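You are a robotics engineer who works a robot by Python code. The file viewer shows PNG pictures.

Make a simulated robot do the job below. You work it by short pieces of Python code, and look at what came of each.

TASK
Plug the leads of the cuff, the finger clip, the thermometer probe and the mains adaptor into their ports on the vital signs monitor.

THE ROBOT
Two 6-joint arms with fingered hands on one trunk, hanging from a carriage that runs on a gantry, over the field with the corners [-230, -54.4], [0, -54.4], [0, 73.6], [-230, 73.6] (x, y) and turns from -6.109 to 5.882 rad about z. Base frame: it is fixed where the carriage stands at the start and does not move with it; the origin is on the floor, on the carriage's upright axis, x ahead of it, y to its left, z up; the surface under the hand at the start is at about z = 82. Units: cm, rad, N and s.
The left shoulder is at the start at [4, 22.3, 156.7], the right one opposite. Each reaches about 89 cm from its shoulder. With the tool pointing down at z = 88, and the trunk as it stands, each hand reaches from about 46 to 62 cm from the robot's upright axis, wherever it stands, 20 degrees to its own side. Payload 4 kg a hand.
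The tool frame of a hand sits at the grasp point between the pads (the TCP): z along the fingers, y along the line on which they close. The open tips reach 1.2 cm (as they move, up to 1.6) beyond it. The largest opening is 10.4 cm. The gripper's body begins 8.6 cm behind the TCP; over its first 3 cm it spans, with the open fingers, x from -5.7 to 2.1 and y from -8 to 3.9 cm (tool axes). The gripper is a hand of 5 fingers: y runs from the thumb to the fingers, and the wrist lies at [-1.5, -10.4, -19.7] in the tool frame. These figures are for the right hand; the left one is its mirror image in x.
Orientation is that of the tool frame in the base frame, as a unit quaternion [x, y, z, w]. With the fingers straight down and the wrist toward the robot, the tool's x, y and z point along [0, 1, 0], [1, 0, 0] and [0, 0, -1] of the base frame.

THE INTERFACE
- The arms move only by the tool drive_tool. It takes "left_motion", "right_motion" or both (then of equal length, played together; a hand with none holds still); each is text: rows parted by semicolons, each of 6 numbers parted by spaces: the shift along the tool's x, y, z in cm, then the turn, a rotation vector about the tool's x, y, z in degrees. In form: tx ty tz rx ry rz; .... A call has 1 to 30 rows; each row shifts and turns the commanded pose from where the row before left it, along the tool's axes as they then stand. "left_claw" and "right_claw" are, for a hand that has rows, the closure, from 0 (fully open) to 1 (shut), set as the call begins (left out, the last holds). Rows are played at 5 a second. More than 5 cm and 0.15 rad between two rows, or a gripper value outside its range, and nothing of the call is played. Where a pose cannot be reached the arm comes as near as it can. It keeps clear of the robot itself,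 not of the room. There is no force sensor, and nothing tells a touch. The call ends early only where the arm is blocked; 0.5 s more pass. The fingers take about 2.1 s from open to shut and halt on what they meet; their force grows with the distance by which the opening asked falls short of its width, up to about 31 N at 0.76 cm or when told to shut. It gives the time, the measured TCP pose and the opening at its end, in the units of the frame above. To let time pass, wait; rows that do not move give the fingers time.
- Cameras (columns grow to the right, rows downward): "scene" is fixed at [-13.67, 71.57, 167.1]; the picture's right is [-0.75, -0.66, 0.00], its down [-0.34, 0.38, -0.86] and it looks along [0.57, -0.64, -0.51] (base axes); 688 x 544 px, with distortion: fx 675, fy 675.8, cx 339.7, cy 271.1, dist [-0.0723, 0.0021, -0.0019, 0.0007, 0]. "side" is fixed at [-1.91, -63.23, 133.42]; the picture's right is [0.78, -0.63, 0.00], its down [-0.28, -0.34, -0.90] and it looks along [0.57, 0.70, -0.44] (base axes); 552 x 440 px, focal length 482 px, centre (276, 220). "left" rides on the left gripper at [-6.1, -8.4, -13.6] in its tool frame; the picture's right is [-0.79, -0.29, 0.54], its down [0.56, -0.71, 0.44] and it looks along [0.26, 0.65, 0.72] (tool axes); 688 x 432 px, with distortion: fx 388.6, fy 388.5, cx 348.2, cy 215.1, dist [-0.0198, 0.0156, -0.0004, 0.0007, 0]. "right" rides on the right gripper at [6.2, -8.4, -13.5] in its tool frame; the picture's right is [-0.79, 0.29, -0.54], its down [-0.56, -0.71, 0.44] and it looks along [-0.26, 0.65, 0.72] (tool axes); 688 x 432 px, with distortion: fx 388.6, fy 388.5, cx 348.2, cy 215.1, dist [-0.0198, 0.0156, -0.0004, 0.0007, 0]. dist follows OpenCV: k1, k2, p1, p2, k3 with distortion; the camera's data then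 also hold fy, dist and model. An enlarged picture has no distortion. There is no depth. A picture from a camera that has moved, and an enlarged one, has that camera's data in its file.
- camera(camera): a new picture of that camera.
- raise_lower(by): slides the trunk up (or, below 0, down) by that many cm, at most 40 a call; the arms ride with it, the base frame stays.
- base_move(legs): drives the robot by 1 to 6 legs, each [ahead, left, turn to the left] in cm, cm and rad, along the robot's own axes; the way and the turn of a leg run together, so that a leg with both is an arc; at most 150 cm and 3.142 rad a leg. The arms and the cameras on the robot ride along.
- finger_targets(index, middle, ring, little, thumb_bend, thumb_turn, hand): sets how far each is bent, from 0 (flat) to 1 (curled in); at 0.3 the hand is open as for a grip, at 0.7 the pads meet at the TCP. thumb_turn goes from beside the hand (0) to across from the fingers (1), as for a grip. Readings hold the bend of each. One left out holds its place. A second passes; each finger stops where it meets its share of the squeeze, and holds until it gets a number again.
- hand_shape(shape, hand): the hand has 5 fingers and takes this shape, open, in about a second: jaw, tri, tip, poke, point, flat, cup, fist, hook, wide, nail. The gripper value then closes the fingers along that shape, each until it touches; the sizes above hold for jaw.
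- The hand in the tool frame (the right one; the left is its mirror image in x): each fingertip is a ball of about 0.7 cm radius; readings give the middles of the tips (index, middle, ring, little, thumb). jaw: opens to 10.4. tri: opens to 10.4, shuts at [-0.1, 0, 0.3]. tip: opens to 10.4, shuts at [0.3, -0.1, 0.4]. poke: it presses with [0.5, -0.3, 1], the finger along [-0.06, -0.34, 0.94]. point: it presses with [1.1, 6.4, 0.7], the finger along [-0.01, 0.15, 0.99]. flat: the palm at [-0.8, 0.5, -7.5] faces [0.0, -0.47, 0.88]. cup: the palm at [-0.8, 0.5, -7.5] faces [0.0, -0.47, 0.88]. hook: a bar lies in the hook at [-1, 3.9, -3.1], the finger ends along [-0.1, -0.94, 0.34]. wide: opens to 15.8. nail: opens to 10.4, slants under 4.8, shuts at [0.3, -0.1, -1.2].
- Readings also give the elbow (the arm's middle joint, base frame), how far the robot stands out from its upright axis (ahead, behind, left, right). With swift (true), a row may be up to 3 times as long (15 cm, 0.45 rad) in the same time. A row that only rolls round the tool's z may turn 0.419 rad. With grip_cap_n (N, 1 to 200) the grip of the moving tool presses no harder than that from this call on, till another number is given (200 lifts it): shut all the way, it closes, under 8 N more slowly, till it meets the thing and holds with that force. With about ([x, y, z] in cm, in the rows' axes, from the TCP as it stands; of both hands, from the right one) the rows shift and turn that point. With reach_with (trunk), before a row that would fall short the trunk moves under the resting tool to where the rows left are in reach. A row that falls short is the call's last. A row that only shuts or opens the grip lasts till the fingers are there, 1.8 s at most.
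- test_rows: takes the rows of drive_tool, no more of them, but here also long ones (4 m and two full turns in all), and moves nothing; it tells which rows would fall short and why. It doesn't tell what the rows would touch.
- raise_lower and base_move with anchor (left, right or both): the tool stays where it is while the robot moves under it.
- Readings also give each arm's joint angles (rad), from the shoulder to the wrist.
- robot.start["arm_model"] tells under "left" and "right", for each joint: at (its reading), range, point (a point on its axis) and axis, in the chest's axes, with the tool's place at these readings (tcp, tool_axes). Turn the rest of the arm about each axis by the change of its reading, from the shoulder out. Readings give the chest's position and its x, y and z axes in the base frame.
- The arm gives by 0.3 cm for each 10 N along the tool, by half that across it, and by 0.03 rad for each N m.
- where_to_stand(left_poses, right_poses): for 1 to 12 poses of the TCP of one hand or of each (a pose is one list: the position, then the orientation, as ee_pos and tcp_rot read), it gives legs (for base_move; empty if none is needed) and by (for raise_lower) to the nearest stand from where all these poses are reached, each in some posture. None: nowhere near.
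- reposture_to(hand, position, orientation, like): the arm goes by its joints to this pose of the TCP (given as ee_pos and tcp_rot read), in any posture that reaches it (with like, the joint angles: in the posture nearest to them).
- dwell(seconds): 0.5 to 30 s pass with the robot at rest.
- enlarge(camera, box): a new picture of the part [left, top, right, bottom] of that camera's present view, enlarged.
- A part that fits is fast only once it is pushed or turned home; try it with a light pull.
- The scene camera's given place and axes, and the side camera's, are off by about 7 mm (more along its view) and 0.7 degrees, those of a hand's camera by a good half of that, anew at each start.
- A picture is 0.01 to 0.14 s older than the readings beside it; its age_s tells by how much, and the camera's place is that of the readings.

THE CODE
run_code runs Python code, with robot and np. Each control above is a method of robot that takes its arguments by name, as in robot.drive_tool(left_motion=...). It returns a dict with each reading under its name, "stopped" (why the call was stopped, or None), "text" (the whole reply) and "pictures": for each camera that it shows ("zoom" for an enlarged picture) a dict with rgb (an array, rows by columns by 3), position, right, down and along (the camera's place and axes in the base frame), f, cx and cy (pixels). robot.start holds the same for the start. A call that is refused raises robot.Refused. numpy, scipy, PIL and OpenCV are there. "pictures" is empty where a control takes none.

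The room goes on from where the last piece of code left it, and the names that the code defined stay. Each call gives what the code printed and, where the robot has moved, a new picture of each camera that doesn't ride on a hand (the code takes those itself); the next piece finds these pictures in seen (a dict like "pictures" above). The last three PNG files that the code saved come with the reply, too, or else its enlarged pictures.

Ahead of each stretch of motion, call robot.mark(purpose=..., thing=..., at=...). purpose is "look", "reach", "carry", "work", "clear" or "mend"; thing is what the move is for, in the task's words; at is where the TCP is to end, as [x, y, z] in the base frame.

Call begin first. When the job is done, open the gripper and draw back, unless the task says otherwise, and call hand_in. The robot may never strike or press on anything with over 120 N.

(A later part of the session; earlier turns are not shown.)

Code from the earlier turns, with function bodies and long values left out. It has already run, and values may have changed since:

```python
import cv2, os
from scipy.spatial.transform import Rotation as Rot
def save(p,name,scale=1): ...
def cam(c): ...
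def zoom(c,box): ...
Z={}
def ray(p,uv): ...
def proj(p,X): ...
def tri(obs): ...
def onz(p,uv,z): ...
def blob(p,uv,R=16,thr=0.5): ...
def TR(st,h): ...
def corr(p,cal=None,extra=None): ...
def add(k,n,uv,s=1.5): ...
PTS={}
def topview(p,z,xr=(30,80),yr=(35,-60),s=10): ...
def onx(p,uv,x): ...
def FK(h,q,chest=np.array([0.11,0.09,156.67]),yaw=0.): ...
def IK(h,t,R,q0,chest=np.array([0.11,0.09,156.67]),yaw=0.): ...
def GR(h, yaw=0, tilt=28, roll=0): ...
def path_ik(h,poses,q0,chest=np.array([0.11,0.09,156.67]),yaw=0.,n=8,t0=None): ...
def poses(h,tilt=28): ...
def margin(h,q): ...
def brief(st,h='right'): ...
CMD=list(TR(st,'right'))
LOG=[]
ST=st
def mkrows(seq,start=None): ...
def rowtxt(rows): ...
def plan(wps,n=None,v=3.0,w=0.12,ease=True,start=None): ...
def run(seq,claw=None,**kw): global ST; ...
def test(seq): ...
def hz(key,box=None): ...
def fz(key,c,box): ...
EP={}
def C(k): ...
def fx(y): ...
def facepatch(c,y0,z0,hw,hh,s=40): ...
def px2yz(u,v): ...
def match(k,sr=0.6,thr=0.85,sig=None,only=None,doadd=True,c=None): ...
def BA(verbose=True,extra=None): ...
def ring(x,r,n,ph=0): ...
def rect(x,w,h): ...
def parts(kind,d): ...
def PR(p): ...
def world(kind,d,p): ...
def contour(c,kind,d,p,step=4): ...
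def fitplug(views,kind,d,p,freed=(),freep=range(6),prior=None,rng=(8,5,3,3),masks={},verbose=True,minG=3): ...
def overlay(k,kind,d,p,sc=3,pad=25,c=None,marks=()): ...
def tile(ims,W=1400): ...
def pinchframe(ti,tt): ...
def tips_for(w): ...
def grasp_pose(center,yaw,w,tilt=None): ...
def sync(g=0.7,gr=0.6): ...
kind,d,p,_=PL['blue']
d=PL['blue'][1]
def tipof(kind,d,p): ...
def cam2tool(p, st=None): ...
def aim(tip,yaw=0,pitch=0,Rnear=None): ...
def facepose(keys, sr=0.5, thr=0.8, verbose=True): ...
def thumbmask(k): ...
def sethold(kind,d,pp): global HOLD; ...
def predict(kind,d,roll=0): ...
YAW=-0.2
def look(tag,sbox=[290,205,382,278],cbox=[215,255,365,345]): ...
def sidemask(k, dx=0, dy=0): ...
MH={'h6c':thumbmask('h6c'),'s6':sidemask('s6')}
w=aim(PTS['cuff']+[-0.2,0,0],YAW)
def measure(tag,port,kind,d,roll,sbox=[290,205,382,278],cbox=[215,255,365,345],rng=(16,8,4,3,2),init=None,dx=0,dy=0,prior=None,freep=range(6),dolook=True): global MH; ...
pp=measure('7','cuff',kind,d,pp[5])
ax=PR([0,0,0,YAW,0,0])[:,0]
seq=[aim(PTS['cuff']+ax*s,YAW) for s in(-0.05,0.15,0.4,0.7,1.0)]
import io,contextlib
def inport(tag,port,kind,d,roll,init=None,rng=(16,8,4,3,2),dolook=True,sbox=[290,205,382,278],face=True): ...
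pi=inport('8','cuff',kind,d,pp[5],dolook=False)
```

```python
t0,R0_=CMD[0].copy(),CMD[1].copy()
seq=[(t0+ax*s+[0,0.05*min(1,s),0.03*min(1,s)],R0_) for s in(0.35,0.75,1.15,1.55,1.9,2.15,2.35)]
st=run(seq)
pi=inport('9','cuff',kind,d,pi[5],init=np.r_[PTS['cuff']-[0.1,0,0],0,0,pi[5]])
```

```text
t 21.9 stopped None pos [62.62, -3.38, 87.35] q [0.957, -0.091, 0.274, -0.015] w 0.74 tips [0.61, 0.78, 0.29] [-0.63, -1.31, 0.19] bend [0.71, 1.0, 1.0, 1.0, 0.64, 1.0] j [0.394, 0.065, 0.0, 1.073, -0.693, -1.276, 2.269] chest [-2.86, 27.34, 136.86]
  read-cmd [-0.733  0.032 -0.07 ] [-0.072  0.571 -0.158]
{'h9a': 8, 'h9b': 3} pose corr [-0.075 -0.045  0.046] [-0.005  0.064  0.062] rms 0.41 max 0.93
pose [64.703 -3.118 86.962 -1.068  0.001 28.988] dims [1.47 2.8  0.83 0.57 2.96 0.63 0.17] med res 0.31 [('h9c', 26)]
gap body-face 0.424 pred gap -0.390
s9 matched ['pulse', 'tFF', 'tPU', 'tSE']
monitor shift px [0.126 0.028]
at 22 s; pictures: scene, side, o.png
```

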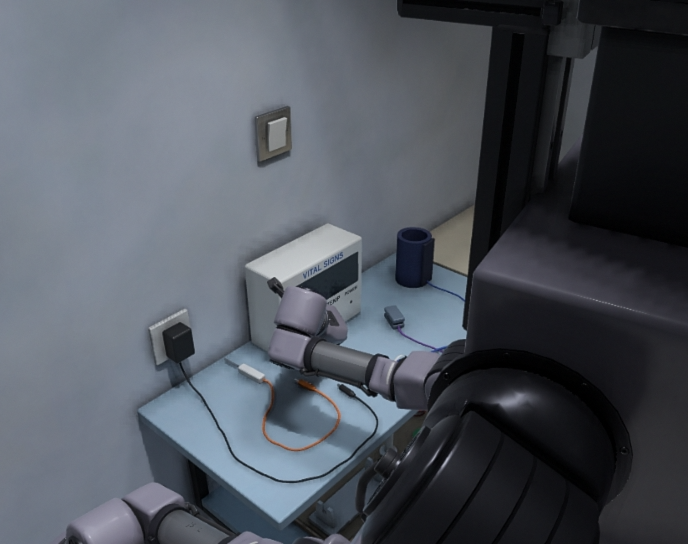

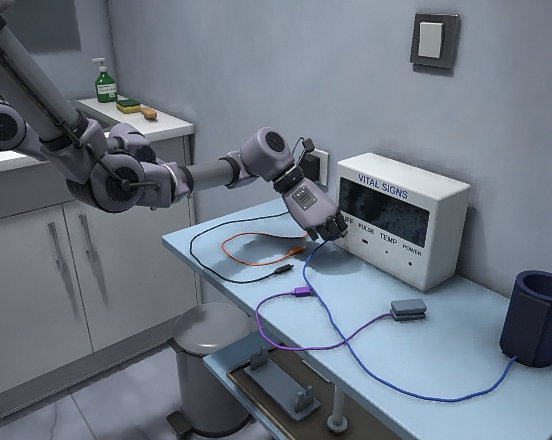

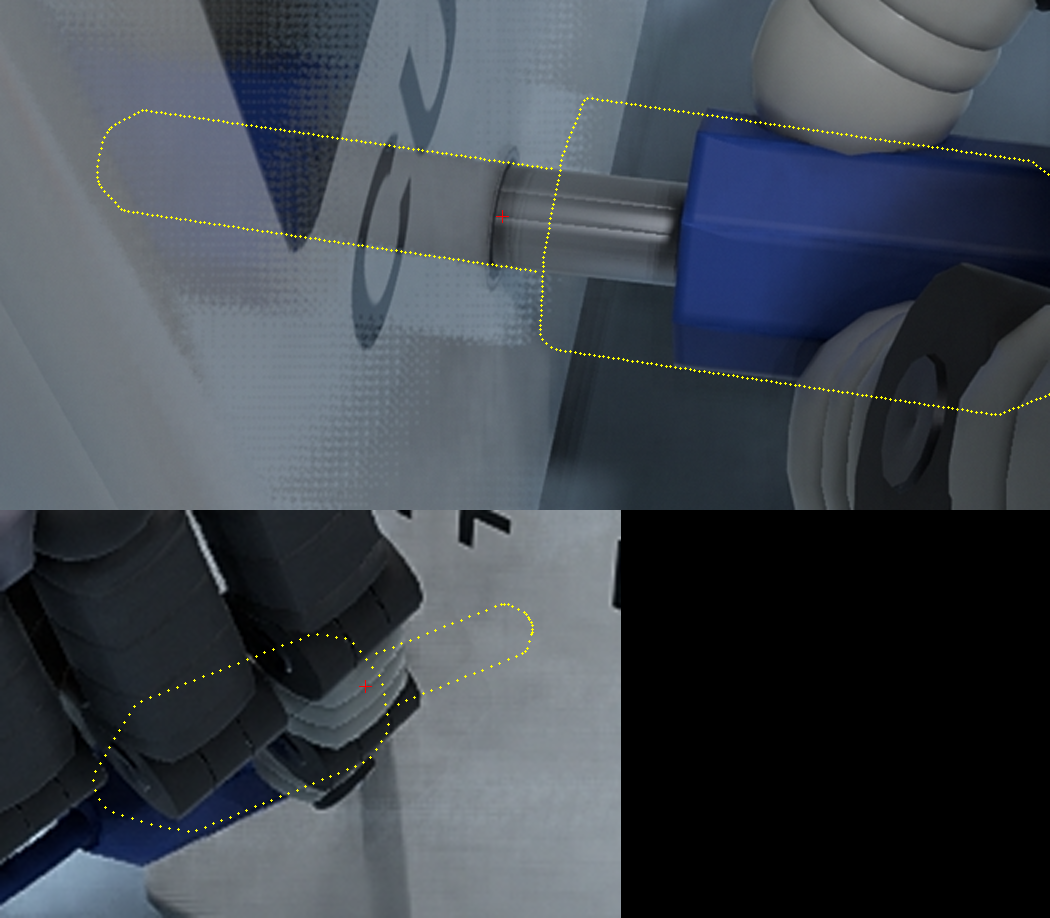

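```python
print(ST['robot x, y, heading'],ST['chest axes'])
pi=inport('9','cuff',kind,d,8,init=np.r_[PTS['cuff']-[1.25,0,0],0,0,8],dolook=False)
fz('s9w','side',[285,200,377,273]);fz('c9','scene',[255,270,370,361])
save(tile([cv2.resize(Z['s9w']['rgb'],None,fx=1.25,fy=1.25),Z['c9']['rgb']]),'o2.png')
```

```text
[-2.86, 27.22, 0.199] [[0.9806, 0.1959, -0.0019], [-0.1959, 0.9806, 0.0001], [0.0019, 0.0002, 1.0]]
{'h9a': 8, 'h9b': 3} pose corr [-0.082 -0.039  0.057] [0.012 0.079 0.054] rms 0.44 max 0.89
pose [63.937 -3.145 86.951  1.29  -0.548 30.748] dims [1.47 2.8  0.83 0.57 2.96 0.63 0.17] med res 0.36 [('h9c', 119)]
gap body-face 1.190 pred gap -0.390
s9 matched ['pulse', 'tFF', 'tPU', 'tSE']
monitor shift px [0.126 0.028]
at 22 s; pictures: o.png, o2.png
```

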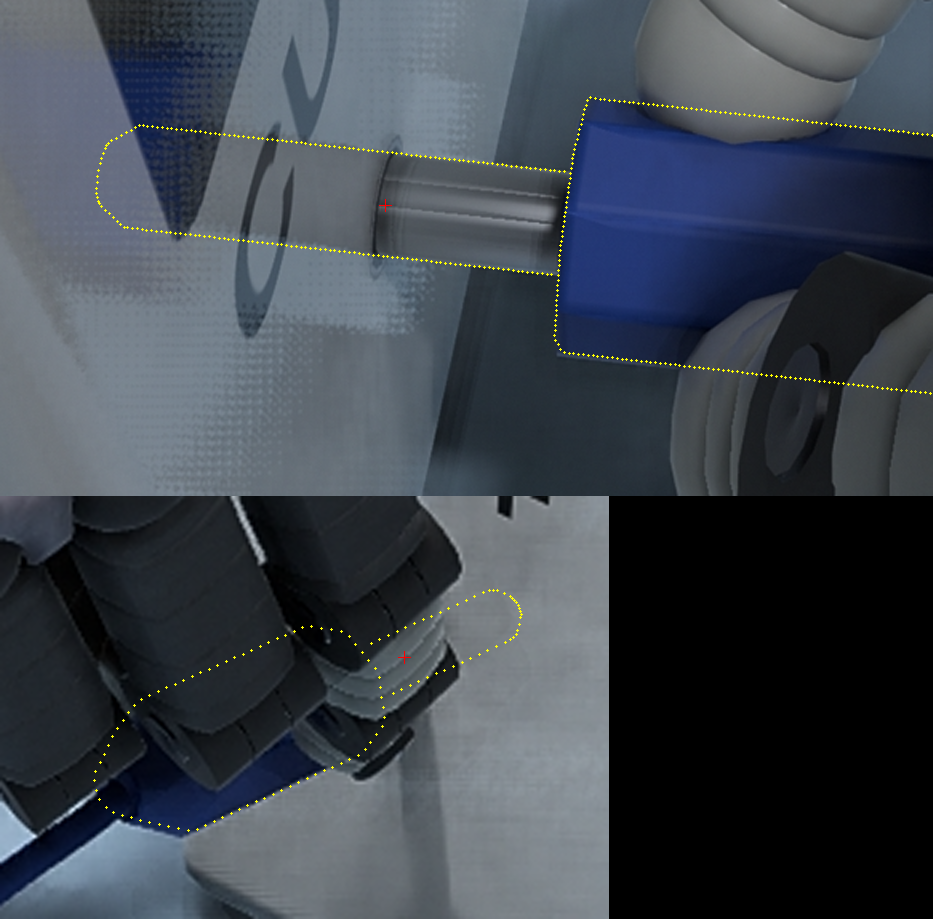

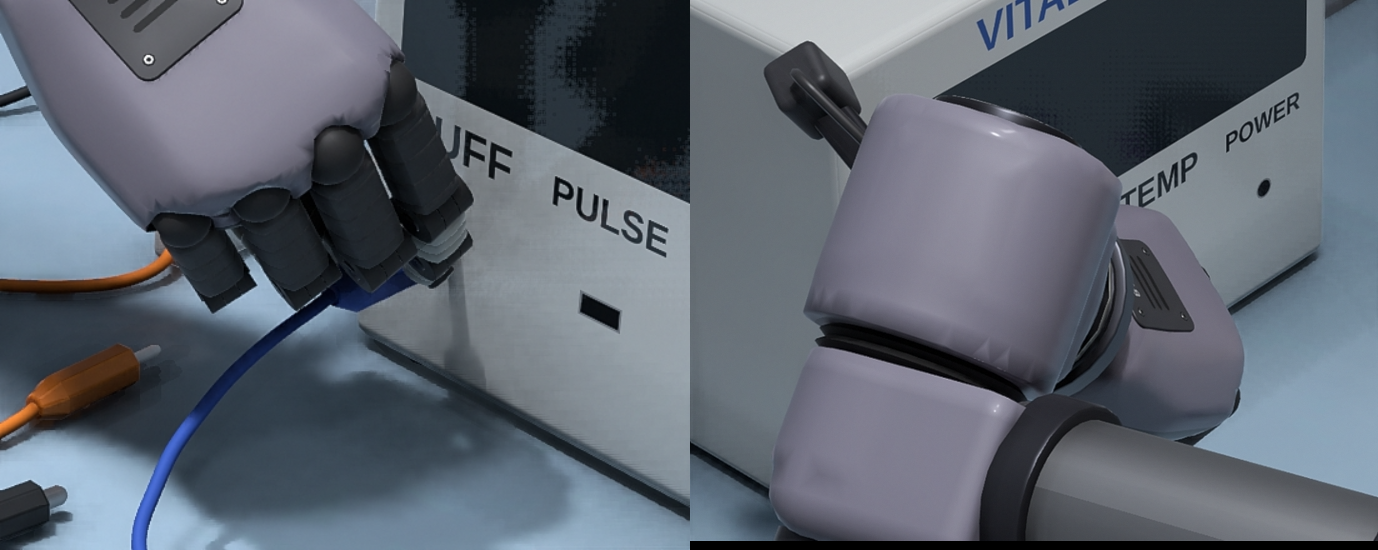

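```python
t0,R0_=CMD[0].copy(),CMD[1].copy()
st=run([(t0+[0,0.12,0],R0_),(t0+[0,0.25,0],R0_)])
pi=inport('10','cuff',kind,d,8,init=np.r_[PTS['cuff']-[1.15,0,0],0,0,15])
```

```text
t 22.4 stopped None pos [62.68, -3.31, 87.55] q [0.957, -0.093, 0.275, -0.014] w 0.74 tips [0.61, 0.78, 0.29] [-0.67, -1.3, 0.18] bend [0.71, 1.0, 1.0, 1.0, 0.64, 1.0] j [0.398, 0.061, 0.0, 1.066, -0.698, -1.278, 2.276] chest [-2.83, 27.29, 136.86]
  read-cmd [-0.673 -0.148  0.13 ] [-0.127  0.475 -0.411]
numpy/_core/fromnumeric.py:3860: RuntimeWarning: Mean of empty slice.
  return _methods._mean(a, axis=axis, dtype=dtype,
numpy/_core/_methods.py:144: RuntimeWarning: invalid value encountered in scalar divide
  ret = ret.dtype.type(ret / rcount)
Traceback (most recent call last):
  File "code39", line 3, in <module>
    pi=inport('10','cuff',kind,d,8,init=np.r_[PTS['cuff']-[1.15,0,0],0,0,15])
  File "code36", line 4, in inport
    with contextlib.redirect_stdout(io.StringIO()) as f: ms=facepose(['h'+tag+'a','h'+tag+'b'],thr=0.75)
                                                            ~~~~~~~~^^^^^^^^^^^^^^^^^^^^^^^^^^^^^^^^^^^^
  File "code30", line 15, in facepose
    print('pose corr',s.x[:3],np.degrees(s.x[3:]),'rms',np.sqrt(np.mean(s.fun[6:]**2)).round(2),'max',np.abs(s.fun[6:]).max().round(2))
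                                                                                                      ~~~~~~~~~~~~~~~~~~~~~^^
ValueError: zero-size array to reduction operation maximum which has no identity
at 22 s; pictures: scene, side, 097_zoom.png, 098_zoom.png, 099_zoom.png
```

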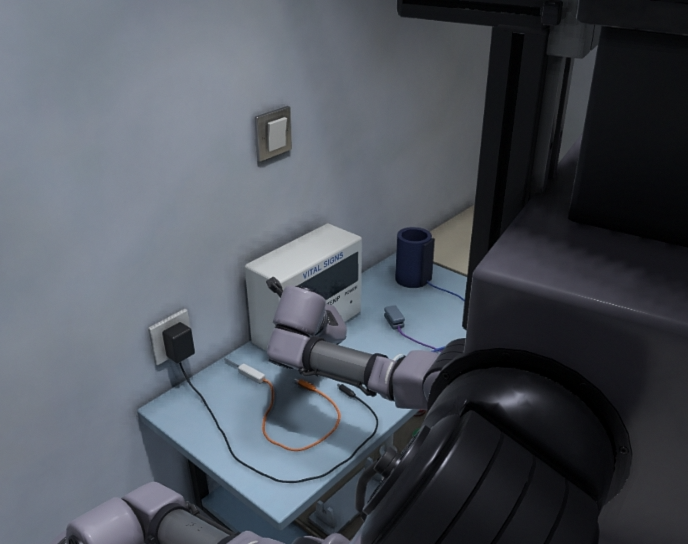

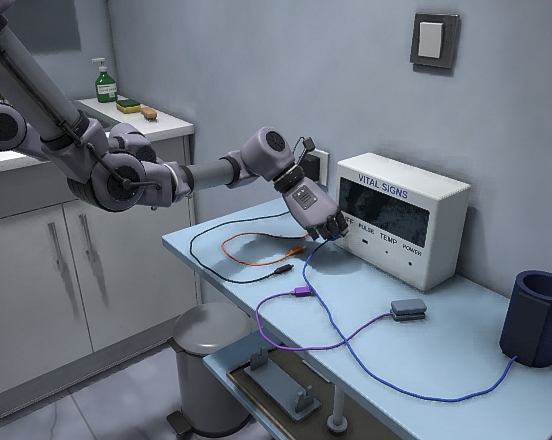

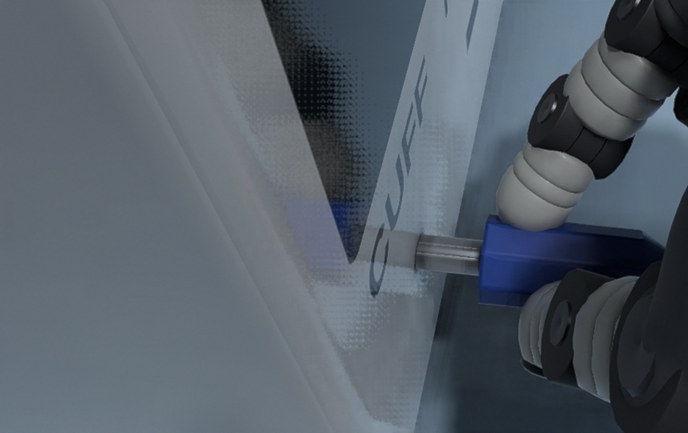

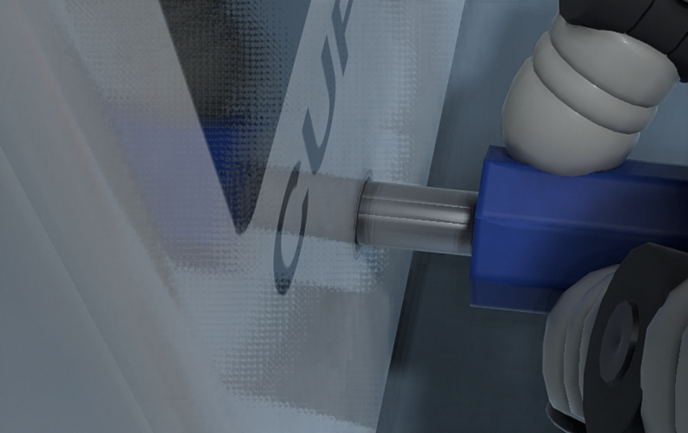

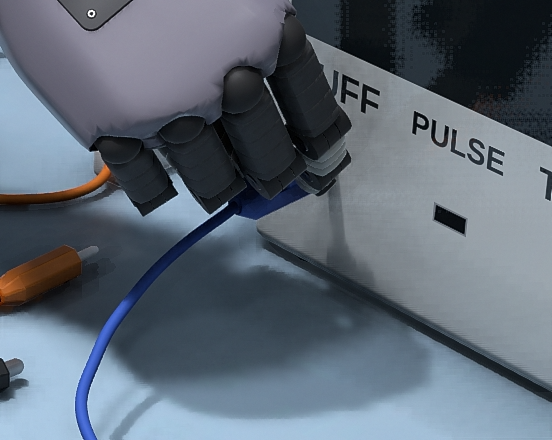

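```python
_facepose=facepose
def facepose(keys,sr=0.5,thr=0.8,verbose=True):
    pose=Z[keys[0]]['pose'];p=Z[keys[0]];M=np.c_[p['right'],p['down'],p['along']];best=(-1,None)
    for dx in (0,-0.08,0.08,-0.16,0.16,-0.24,0.24,-0.32,0.32):
        EP[pose]=np.r_[M.T@[dx,0,0],0,0,0]
        with contextlib.redirect_stdout(io.StringIO()): n=sum(len(match(k,sr=sr,thr=thr,doadd=False)) for k in keys)
        if n>best[0]: best=(n,EP[pose].copy())
    EP[pose]=best[1]
    if best[0]==0: print('no face match');return {}
    return _facepose(keys,sr,thr)
pi=inport('10','cuff',kind,d,8,init=np.r_[PTS['cuff']-[1.19,0,0],0,0,15])
save(np.vstack([cv2.resize(Z[k]['rgb'][120:330,300:620],None,fx=3,fy=3,interpolation=cv2.INTER_CUBIC) for k in('h9c','h10c')]),'o2.png')
```

```text
{'h10a': 9, 'h10b': 3} pose corr [-0.152 -0.069  0.049] [-0.009  0.028  0.052] rms 0.58 max 1.67
pose [63.94  -3.147 86.951  1.351 -0.56  31.156] dims [1.47 2.8  0.83 0.57 2.96 0.63 0.17] med res 0.31 [('h10c', 107)]
gap body-face 1.186 pred gap -0.390
s10 matched ['pulse', 'tFF', 'tPU', 'tSE']
monitor shift px [0.132 0.023]
at 22 s; pictures: o.png, o2.png
```

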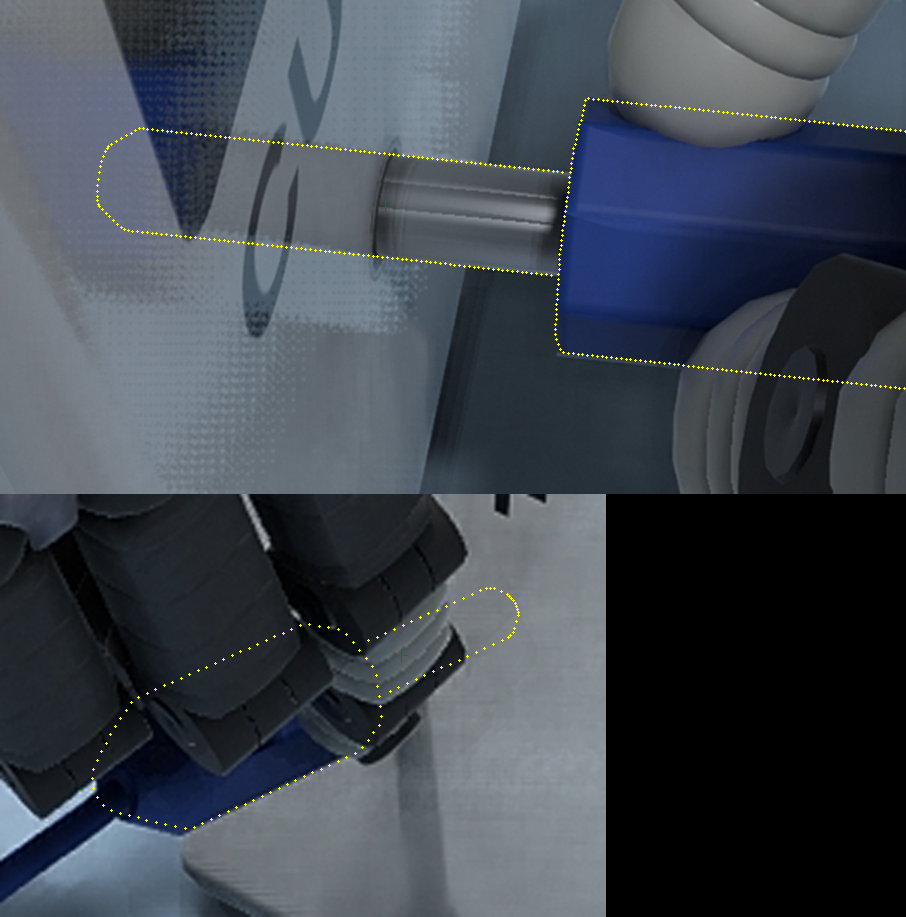

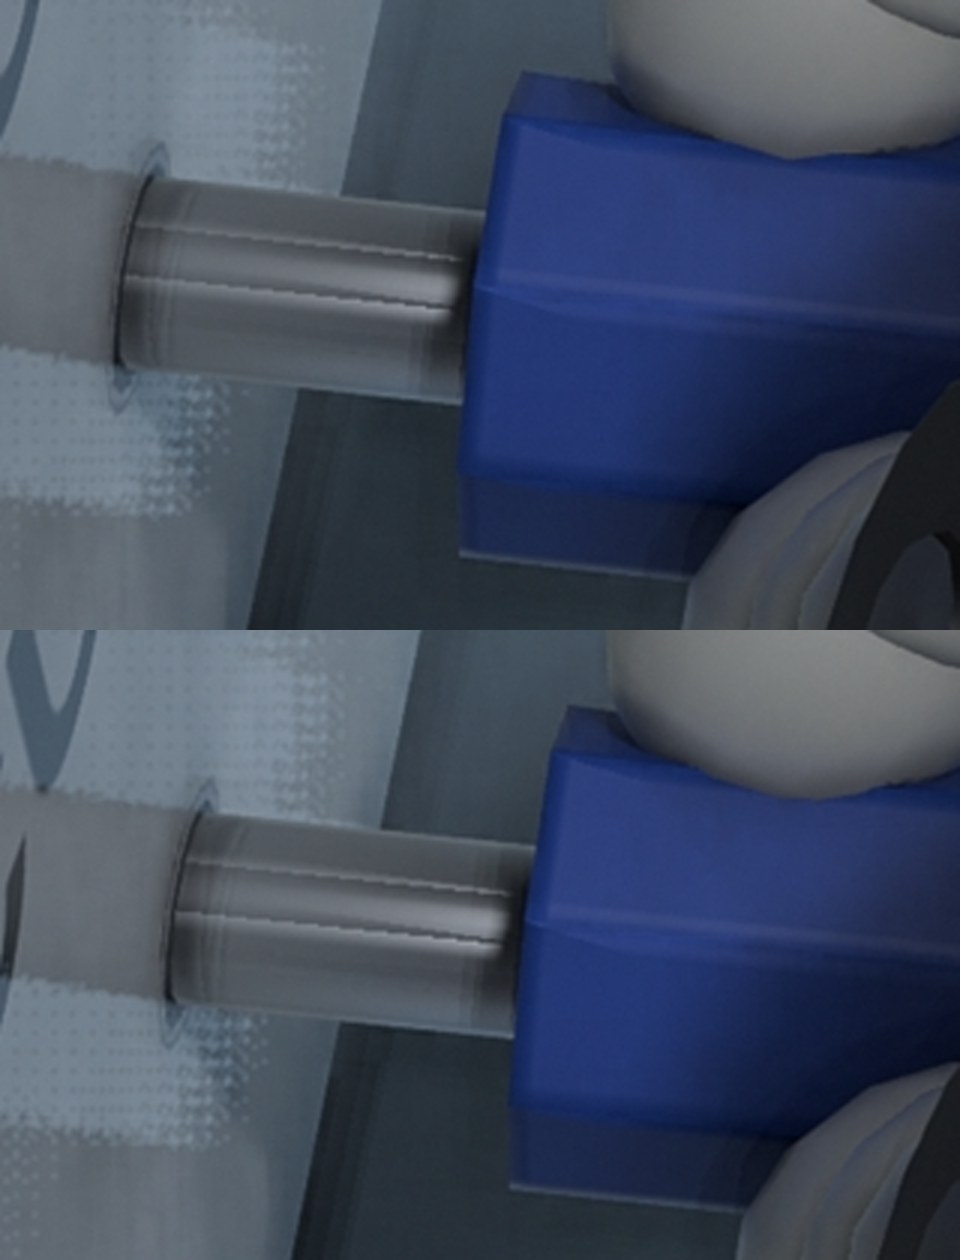

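```python
def pinch_world(st):
    t,R=TR(st,'right');return t+R@np.array(st['right_fingertips'][0]),t+R@np.array(st['right_fingertips'][4])
for k in('h2','h4','h7c','h8c','h9c','h10c'): print(k,*pinch_world(Z[k]['st']))
offs=np.array([l[2]-l[0] for l in LOG]);print(offs)
OFF=np.array([0.0,0.12,-0.05])   # reading minus command in free air
ctr=np.array([pi[0]-1.85,-3.14,86.95])
tg,Rg=grasp_pose(ctr,-3,1.2);tg=tg-OFF+[0,-0.15,0]
print(tg-CMD[0],np.degrees(Rot.from_matrix(Rg@CMD[1].T).as_rotvec()))
robot.mark(purpose='mend',thing="the cuff's plug",at=tg.round(1).tolist())
mid=(CMD[0]+[-0.7,-0.15,0],CMD[1].copy())
st=run([mid]+plan([(tg,Rg)],n=4,start=mid),claw=0.75)
print(*pinch_world(st))
pi2=inport('11','cuff',kind,d,8,init=pi)
```

```text
h2 [ 46.655 -16.827  82.865] [ 46.58  -12.377  82.996]
h4 [58.758 -4.11  86.987] [58.673 -1.715 86.959]
h7c [60.513 -4.322 87.273] [60.483 -1.924 87.376]
h8c [61.441 -4.167 87.254] [61.346 -1.687 87.303]
h9c [63.152 -4.264 87.361] [62.413 -1.981 86.963]
h10c [63.208 -4.197 87.563] [62.439 -1.913 87.148]
[[-0.14  -0.12  -0.14 ]
 [-0.025  0.064 -0.007]
 [ 0.105  0.164  0.053]
 [-0.06   0.152 -0.104]
 [ 0.094  0.196 -0.099]
 [ 0.064  0.094 -0.02 ]
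 [-0.133  0.194 -0.05 ]
 [-0.733  0.032 -0.07 ]
 [-0.673 -0.148  0.13 ]]
[-1.717 -0.23  -0.322] [ 0.406 -0.694 -6.424]
t 23.9 stopped None pos [61.8, -3.22, 86.9] q [0.948, -0.143, 0.285, -0.004] w 2.69 tips [0.74, 1.95, 0.43] [-0.08, -2.24, 0.29] bend [0.6, 0.94, 0.96, 0.97, 0.6, 1.0] j [0.393, 0.045, 0.0, 1.049, -0.726, -1.321, 2.389] chest [-2.76, 27.38, 136.77]
  read-cmd [ 0.164  0.172 -0.199] [-0.119 -0.01   0.102]
[62.098 -5.324 86.765] [62.495 -1.071 86.813]
{'h11a': 9, 'h11b': 4} pose corr [-0.187 -0.123 -0.073] [0.009 0.126 0.066] rms 0.41 max 0.82
pose [63.946 -3.094 86.908 -0.272 -1.118 35.367] dims [1.47 2.8  0.83 0.57 2.96 0.63 0.17] med res 0.20 [('h11c', 187)]
gap body-face 1.181 pred gap 1.296
s11 matched ['pulse', 'tCU', 'tFF', 'tPU', 'tSE', 'cBL']
monitor shift px [0.141 0.08 ]
at 24 s; pictures: scene, side, o.png
```

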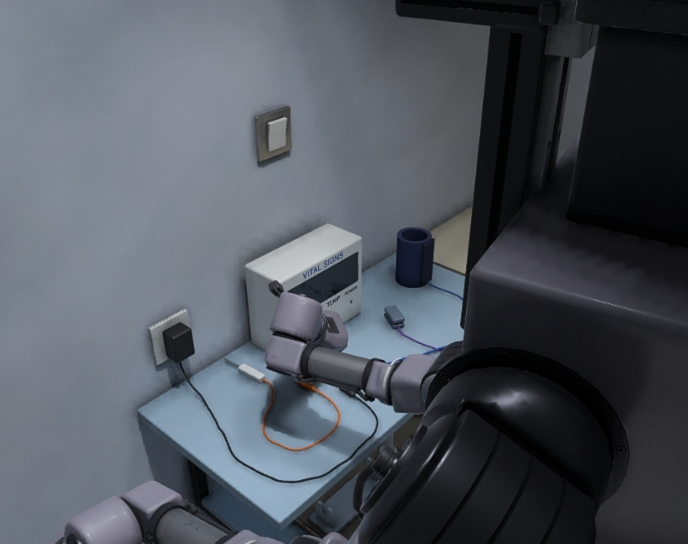

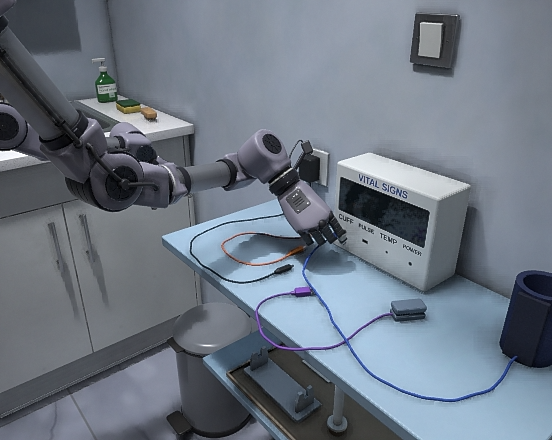

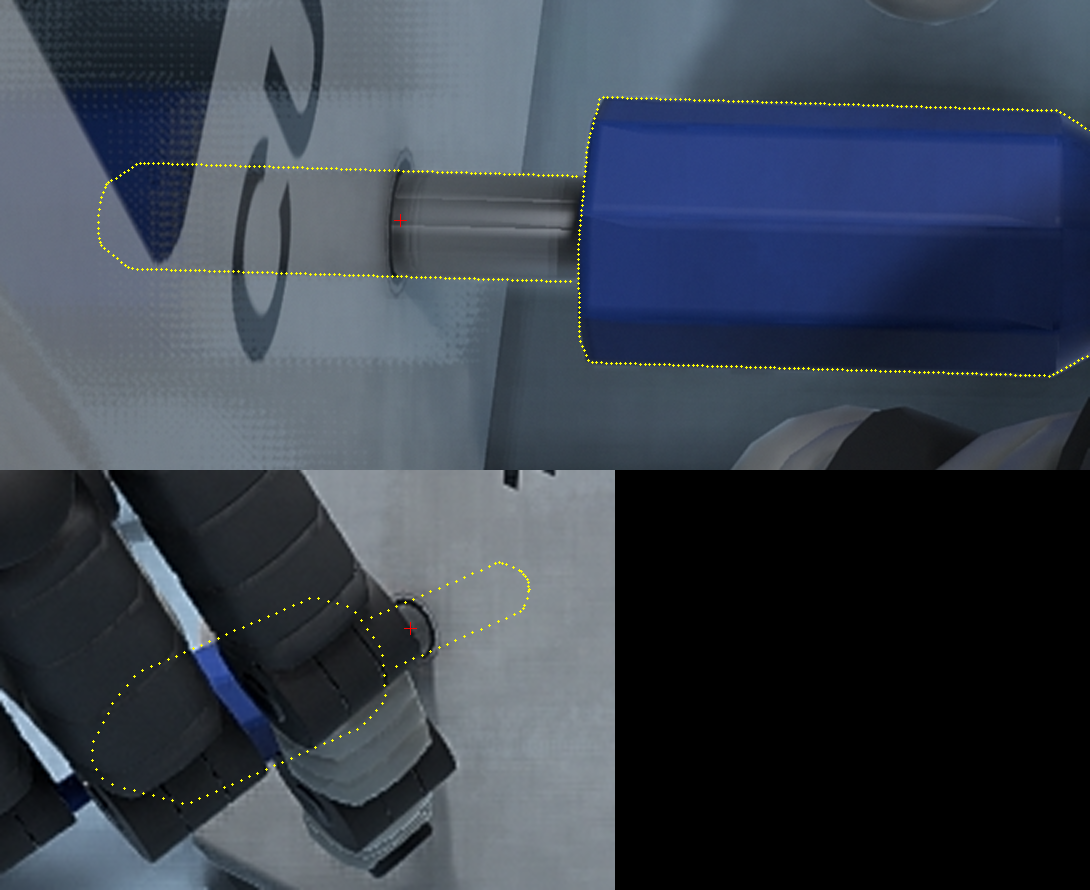

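```python
CAMT=np.array([6.2,-8.42,-13.55])
def tool_true(k):
    p=Z[k];q=corr(p,{'right':EP.get(p['pose'],np.zeros(6))});return cam2tool(q)
for k in('h2b','h4c','h5c','h7c','h8c','h9c','h10c','h11c'):
    t,R=tool_true(k);s_=Z[k]['st'];print(k,t,t-np.array(s_['right_ee_pos']),t+R@np.array(s_['right_fingertips'][0]),t+R@np.array(s_['right_fingertips'][4]))
```

```text
h2b [ 46.252 -14.812  83.041] [ 0.092 -0.132  0.051] [ 46.745 -16.96   82.916] [ 46.675 -12.509  83.049]
h4c [58.427 -3.344 87.071] [ 0.187 -0.174  0.011] [58.943 -4.285 86.996] [58.862 -1.89  86.971]
h5c [59.779 -3.008 87.383] [-0.061  0.012  0.053] [60.256 -3.969 87.306] [60.45  -1.579 87.41 ]
h7c [59.982 -3.346 87.318] [ 0.032  0.064 -0.042] [60.544 -4.258 87.232] [60.518 -1.861 87.332]
h8c [60.988 -3.37  87.344] [ 0.118 -0.11   0.004] [61.557 -4.278 87.258] [61.467 -1.798 87.303]
h9c [62.578 -3.369 87.479] [-0.042  0.011  0.129] [63.108 -4.254 87.49 ] [62.371 -1.971 87.09 ]
h10c [62.733 -3.326 87.546] [ 0.053 -0.016 -0.004] [63.261 -4.212 87.56 ] [62.493 -1.929 87.141]
h11c [61.762 -3.26  86.944] [-0.038 -0.04   0.044] [62.059 -5.364 86.81 ] [62.458 -1.111 86.856]
at 24 s; pictures: none, as the robot has not moved
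```

```python
t0,R0_=CMD[0].copy(),CMD[1].copy()
robot.mark(purpose='work',thing="the cuff's plug",at=(t0+ax*0.6).round(1).tolist())
st=run([(t0,R0_)]*5+[(t0+ax*s,R0_) for s in(0.2,0.4,0.6,0.6)],claw=1.0)
print(*pinch_world(st))
pi3=inport('12','cuff',kind,d,8,init=pi2)
print(tool_true('h12c')[0])
```

```text
t 26.8 stopped None pos [61.96, -3.36, 86.87] q [0.948, -0.145, 0.282, -0.003] w 0.79 tips [0.61, 0.74, 0.29] [-0.29, -1.35, 0.29] bend [0.7, 1.0, 1.0, 1.0, 0.63, 1.0] j [0.407, 0.049, 0.0, 1.028, -0.724, -1.319, 2.393] chest [-2.82, 27.42, 136.71]
  read-cmd [-0.276  0.034 -0.229] [-0.112  0.333 -0.146]
[62.4   -4.26  86.887] [62.253 -2.009 86.589]
{'h12a': 9, 'h12b': 3} pose corr [-0.026 -0.008  0.035] [ 0.017 -0.033 -0.037] rms 0.42 max 1.09
pose [63.919 -3.148 86.954  1.193 -0.288 45.328] dims [1.47 2.8  0.83 0.57 2.96 0.63 0.17] med res 0.18 [('h12c', 161)]
gap body-face 1.208 pred gap 0.696
s12 matched ['pulse', 'tCU', 'tFF', 'tPU', 'tSE', 'cBL']
monitor shift px [0.168 0.098]
[61.969 -3.392 86.931]
at 27 s; pictures: scene, side, o.png
```

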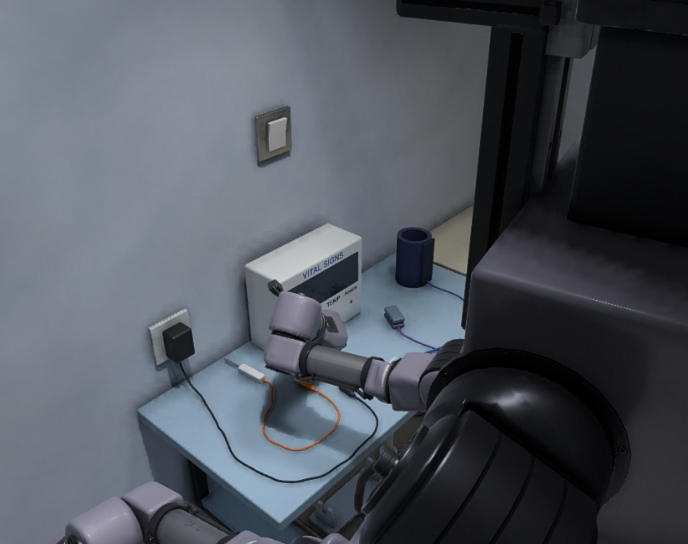

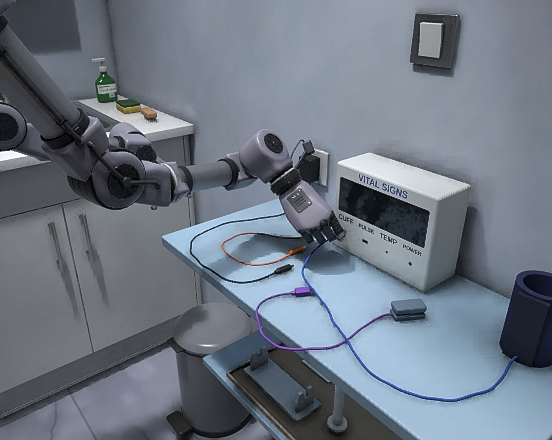

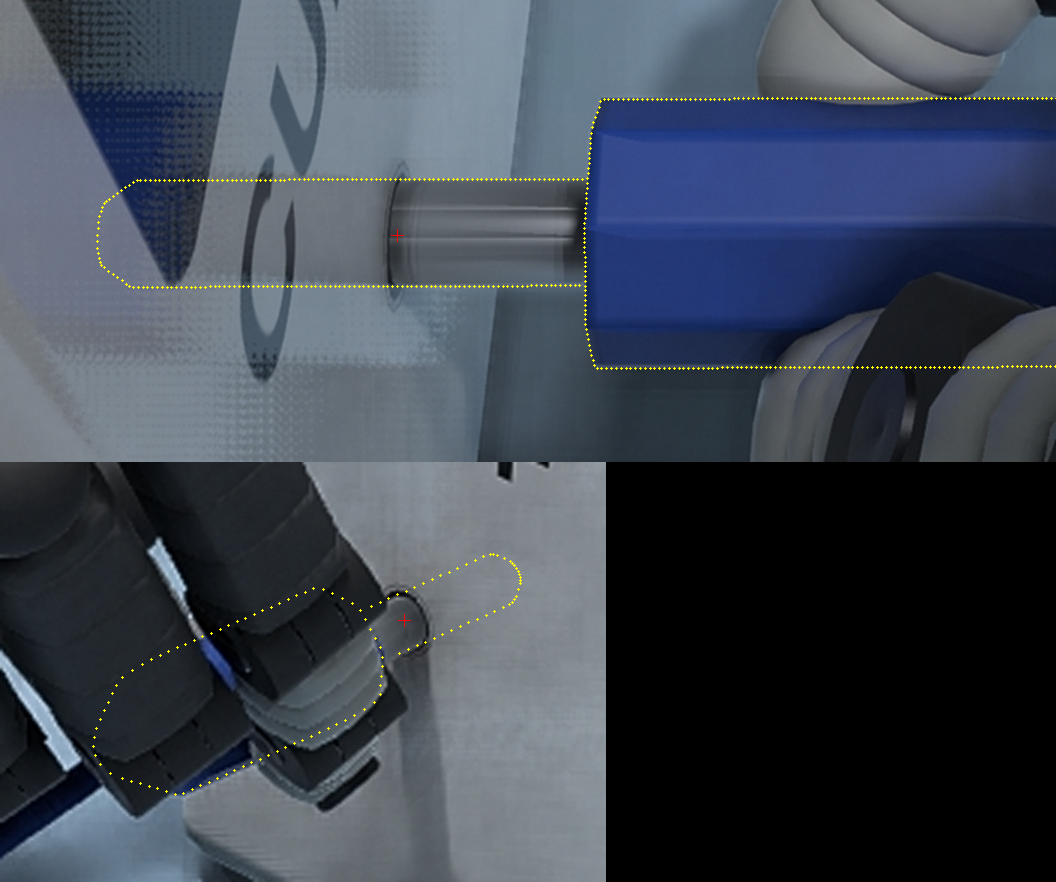

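```python
robot.mark(purpose='work',thing="the cuff's plug",at=(t0-ax*0.3).round(1).tolist())
st=run([(t0+ax*s,R0_) for s in(0.25,-0.05,-0.3,-0.3)])
print(*pinch_world(st))
pi4=inport('13','cuff',kind,d,8,init=pi2,rng=(24,16,8,4,3,2))
print(tool_true('h13c')[0])
```

```text
t 27.7 stopped None pos [61.76, -3.29, 86.98] q [0.947, -0.143, 0.286, -0.005] w 0.75 tips [0.61, 0.74, 0.29] [-0.04, -1.51, 0.19] bend [0.7, 1.0, 1.0, 1.0, 0.63, 1.0] j [0.387, 0.047, 0.0, 1.059, -0.724, -1.323, 2.388] chest [-2.62, 27.29, 136.88]
  read-cmd [ 0.424  0.101 -0.119] [-0.026 -0.168  0.117]
[62.204 -4.188 87.   ] [62.236 -1.845 86.937]
{'h13a': 9, 'h13b': 4} pose corr [-0.16  -0.052 -0.04 ] [-0.04   0.008 -0.04 ] rms 0.51 max 1.27
pose [63.874 -3.123 86.999  0.197  1.716 46.062] dims [1.47 2.8  0.83 0.57 2.96 0.63 0.17] med res 0.21 [('h13c', 170)]
gap body-face 1.253 pred gap 1.596
s13 matched ['pulse', 'tCU', 'tFF', 'tPU', 'tSE', 'cBL']
monitor shift px [0.172 0.1  ]
[61.767 -3.303 87.071]
at 28 s; pictures: scene, side, o.png
```

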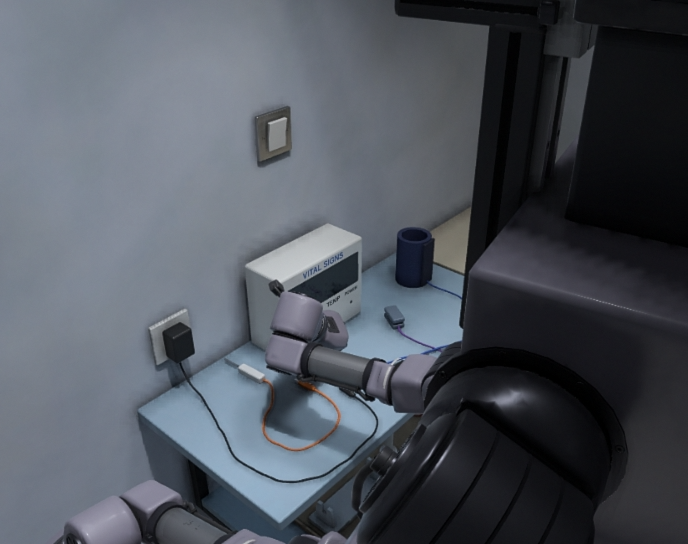

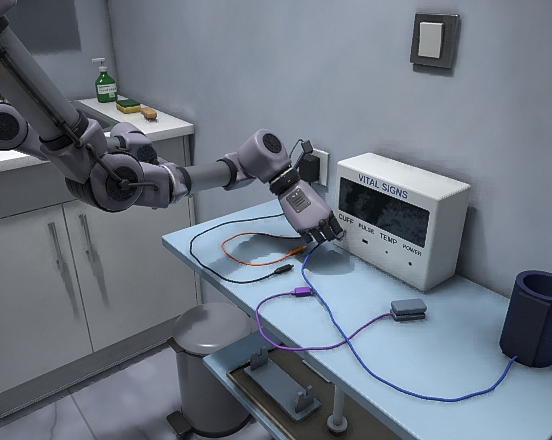

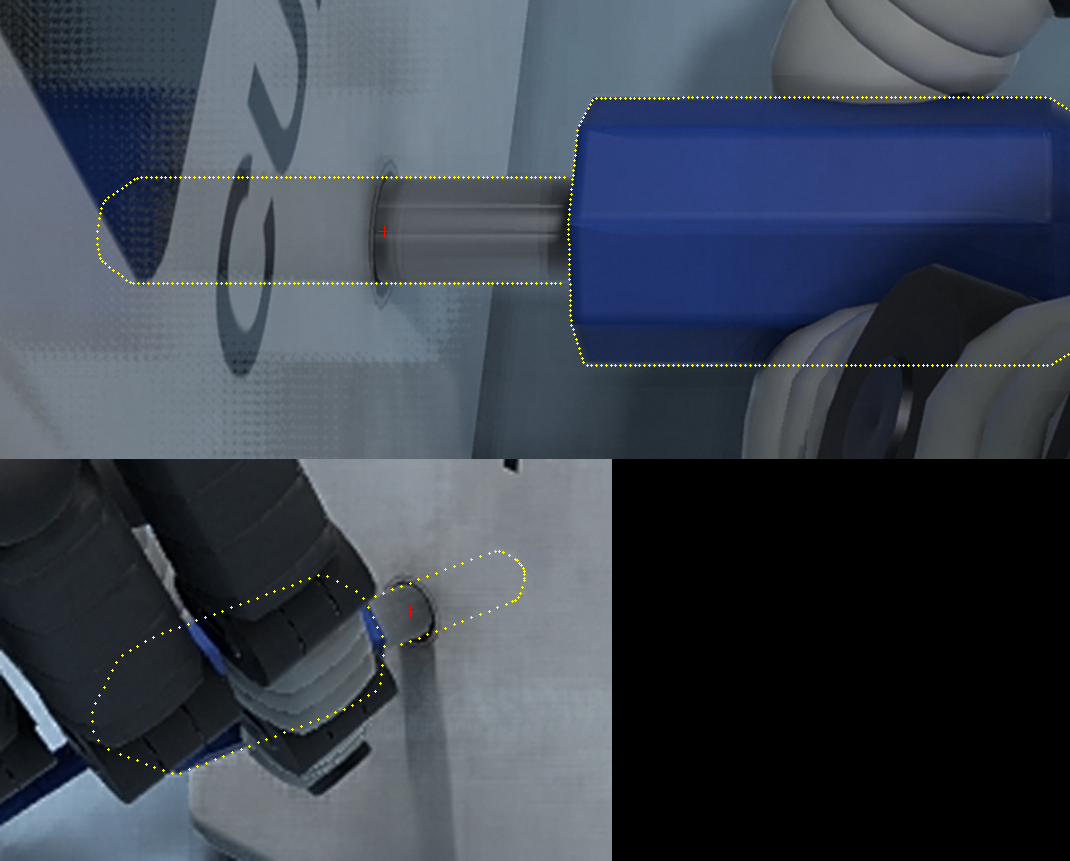

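```python
robot.mark(purpose='work',thing="the cuff's plug",at=(t0+ax*0.8).round(1).tolist())
st=run([(t0+ax*s+[0,0,0.04],R0_) for s in(-0.1,0,0,0.2,0.4,0.6,0.8,0.8)],claw=1.0,grip_cap_n=6)
print(*pinch_world(st))
pi5=inport('14','cuff',kind,d,8,init=pi2,rng=(24,16,8,4,3,2))
print(tool_true('h14c')[0])
```

```text
t 29.5 stopped None pos [62.07, -3.37, 87.04] q [0.949, -0.142, 0.283, -0.003] w 1.06 tips [0.63, 0.85, 0.43] [0.06, -1.63, 0.26] bend [0.69, 1.0, 1.0, 1.0, 0.63, 1.0] j [0.412, 0.051, 0.0, 1.025, -0.723, -1.316, 2.388] chest [-2.98, 27.5, 136.76]
  read-cmd [-0.366  0.025 -0.099] [-0.227  0.255  0.195]
[62.577 -4.389 86.943] [62.694 -1.841 86.994]
{'h14a': 9, 'h14b': 3} pose corr [-0.112 -0.114 -0.059] [-0.004  0.022  0.024] rms 0.49 max 1.23
pose [64.021 -3.142 86.963  0.713  0.132 31.063] dims [1.47 2.8  0.83 0.57 2.96 0.63 0.17] med res 0.25 [('h14c', 165)]
gap body-face 1.105 pred gap 0.496
s14 matched ['pulse', 'tCU', 'tFF', 'tPU', 'tSE', 'cBL']
monitor shift px [0.168 0.092]
[62.114 -3.344 86.928]
at 30 s; pictures: scene, side, o.png
```

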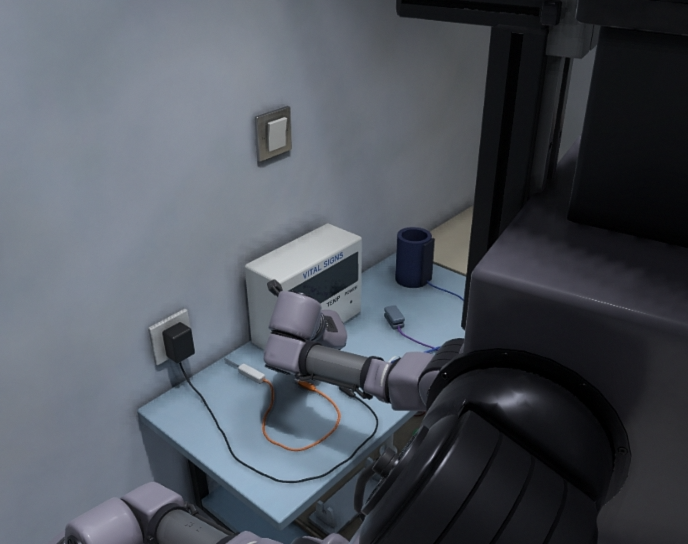

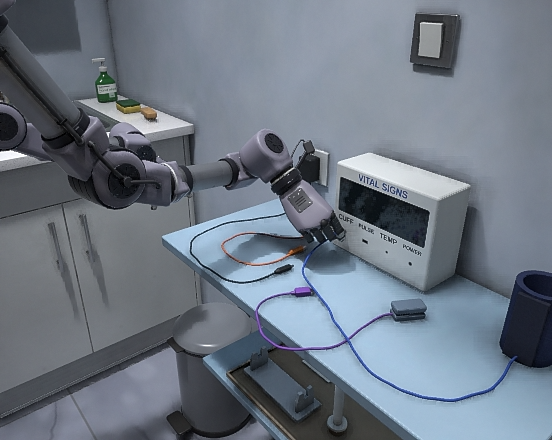

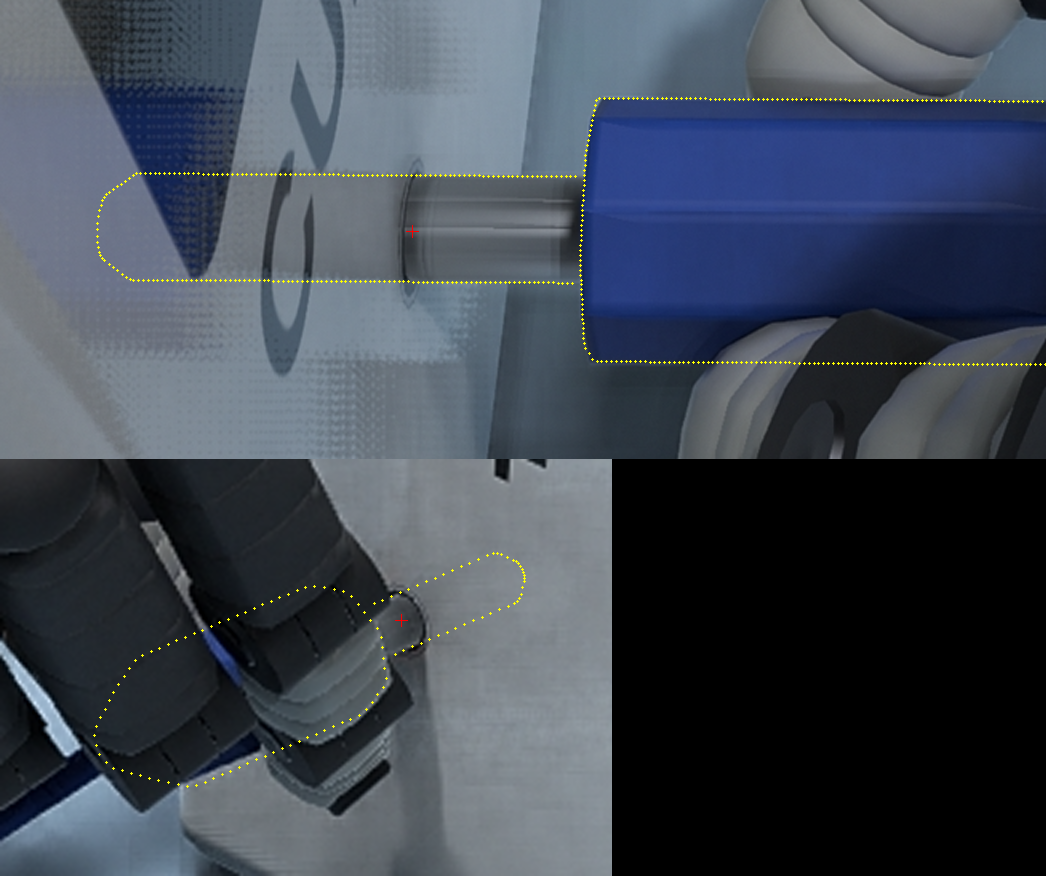

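```python
t1,R1=CMD[0].copy(),CMD[1].copy()
def turned(t,R,deg,about,axis='z'):
    Q=Rot.from_euler(axis,deg,degrees=True).as_matrix();return about+Q@(t-about),Q@R
pc=t1+R1@np.array([0.35,-0.39,0.34])
seq=[]
for f,s in ((0.3,0.1),(0.6,0.25),(1,0.4),(1,0.55),(1,0.55),(1,0.55)):
    t,R=turned(t1,R1,-3*f,pc);seq.append((t+ax*s+[0,0.1*f,0],R))
robot.mark(purpose='work',thing="the cuff's plug",at=seq[-1][0].round(1).tolist())
st=run(seq,claw=1.0,grip_cap_n=12)
print(*pinch_world(st))
pi6=inport('15','cuff',kind,d,8,init=pi5,rng=(24,16,8,4,3,2))
print(tool_true('h15c')[0],CMD[0])
```

```text
t 30.9 stopped None pos [62.33, -3.12, 86.77] q [0.946, -0.166, 0.28, 0.004] w 0.94 tips [0.63, 0.85, 0.43] [-0.16, -1.52, 0.22] bend [0.68, 1.0, 1.0, 1.0, 0.64, 1.0] j [0.452, 0.042, 0.0, 0.958, -0.733, -1.337, 2.436] chest [-3.01, 27.48, 136.77]
  read-cmd [-0.644  0.147 -0.369] [-0.137  0.615  0.314]
[62.785 -4.163 86.669] [62.8   -1.656 86.629]
{'h15a': 5, 'h15b': 3} pose corr [-0.061 -0.052  0.081] [-0.027  0.056  0.057] rms 0.8 max 1.68
pose [64.161 -3.107 86.945 -0.035 -0.608 30.311] dims [1.47 2.8  0.83 0.57 2.96 0.63 0.17] med res 0.30 [('h15c', 149)]
gap body-face 0.966 pred gap -0.045
s15 matched ['pulse', 'tCU', 'tFF', 'tPU', 'tSE', 'cBL']
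monitor shift px [0.143 0.069]
[62.494 -3.254 86.791] [62.974 -3.267 87.139]
at 31 s; pictures: scene, side, o.png
```

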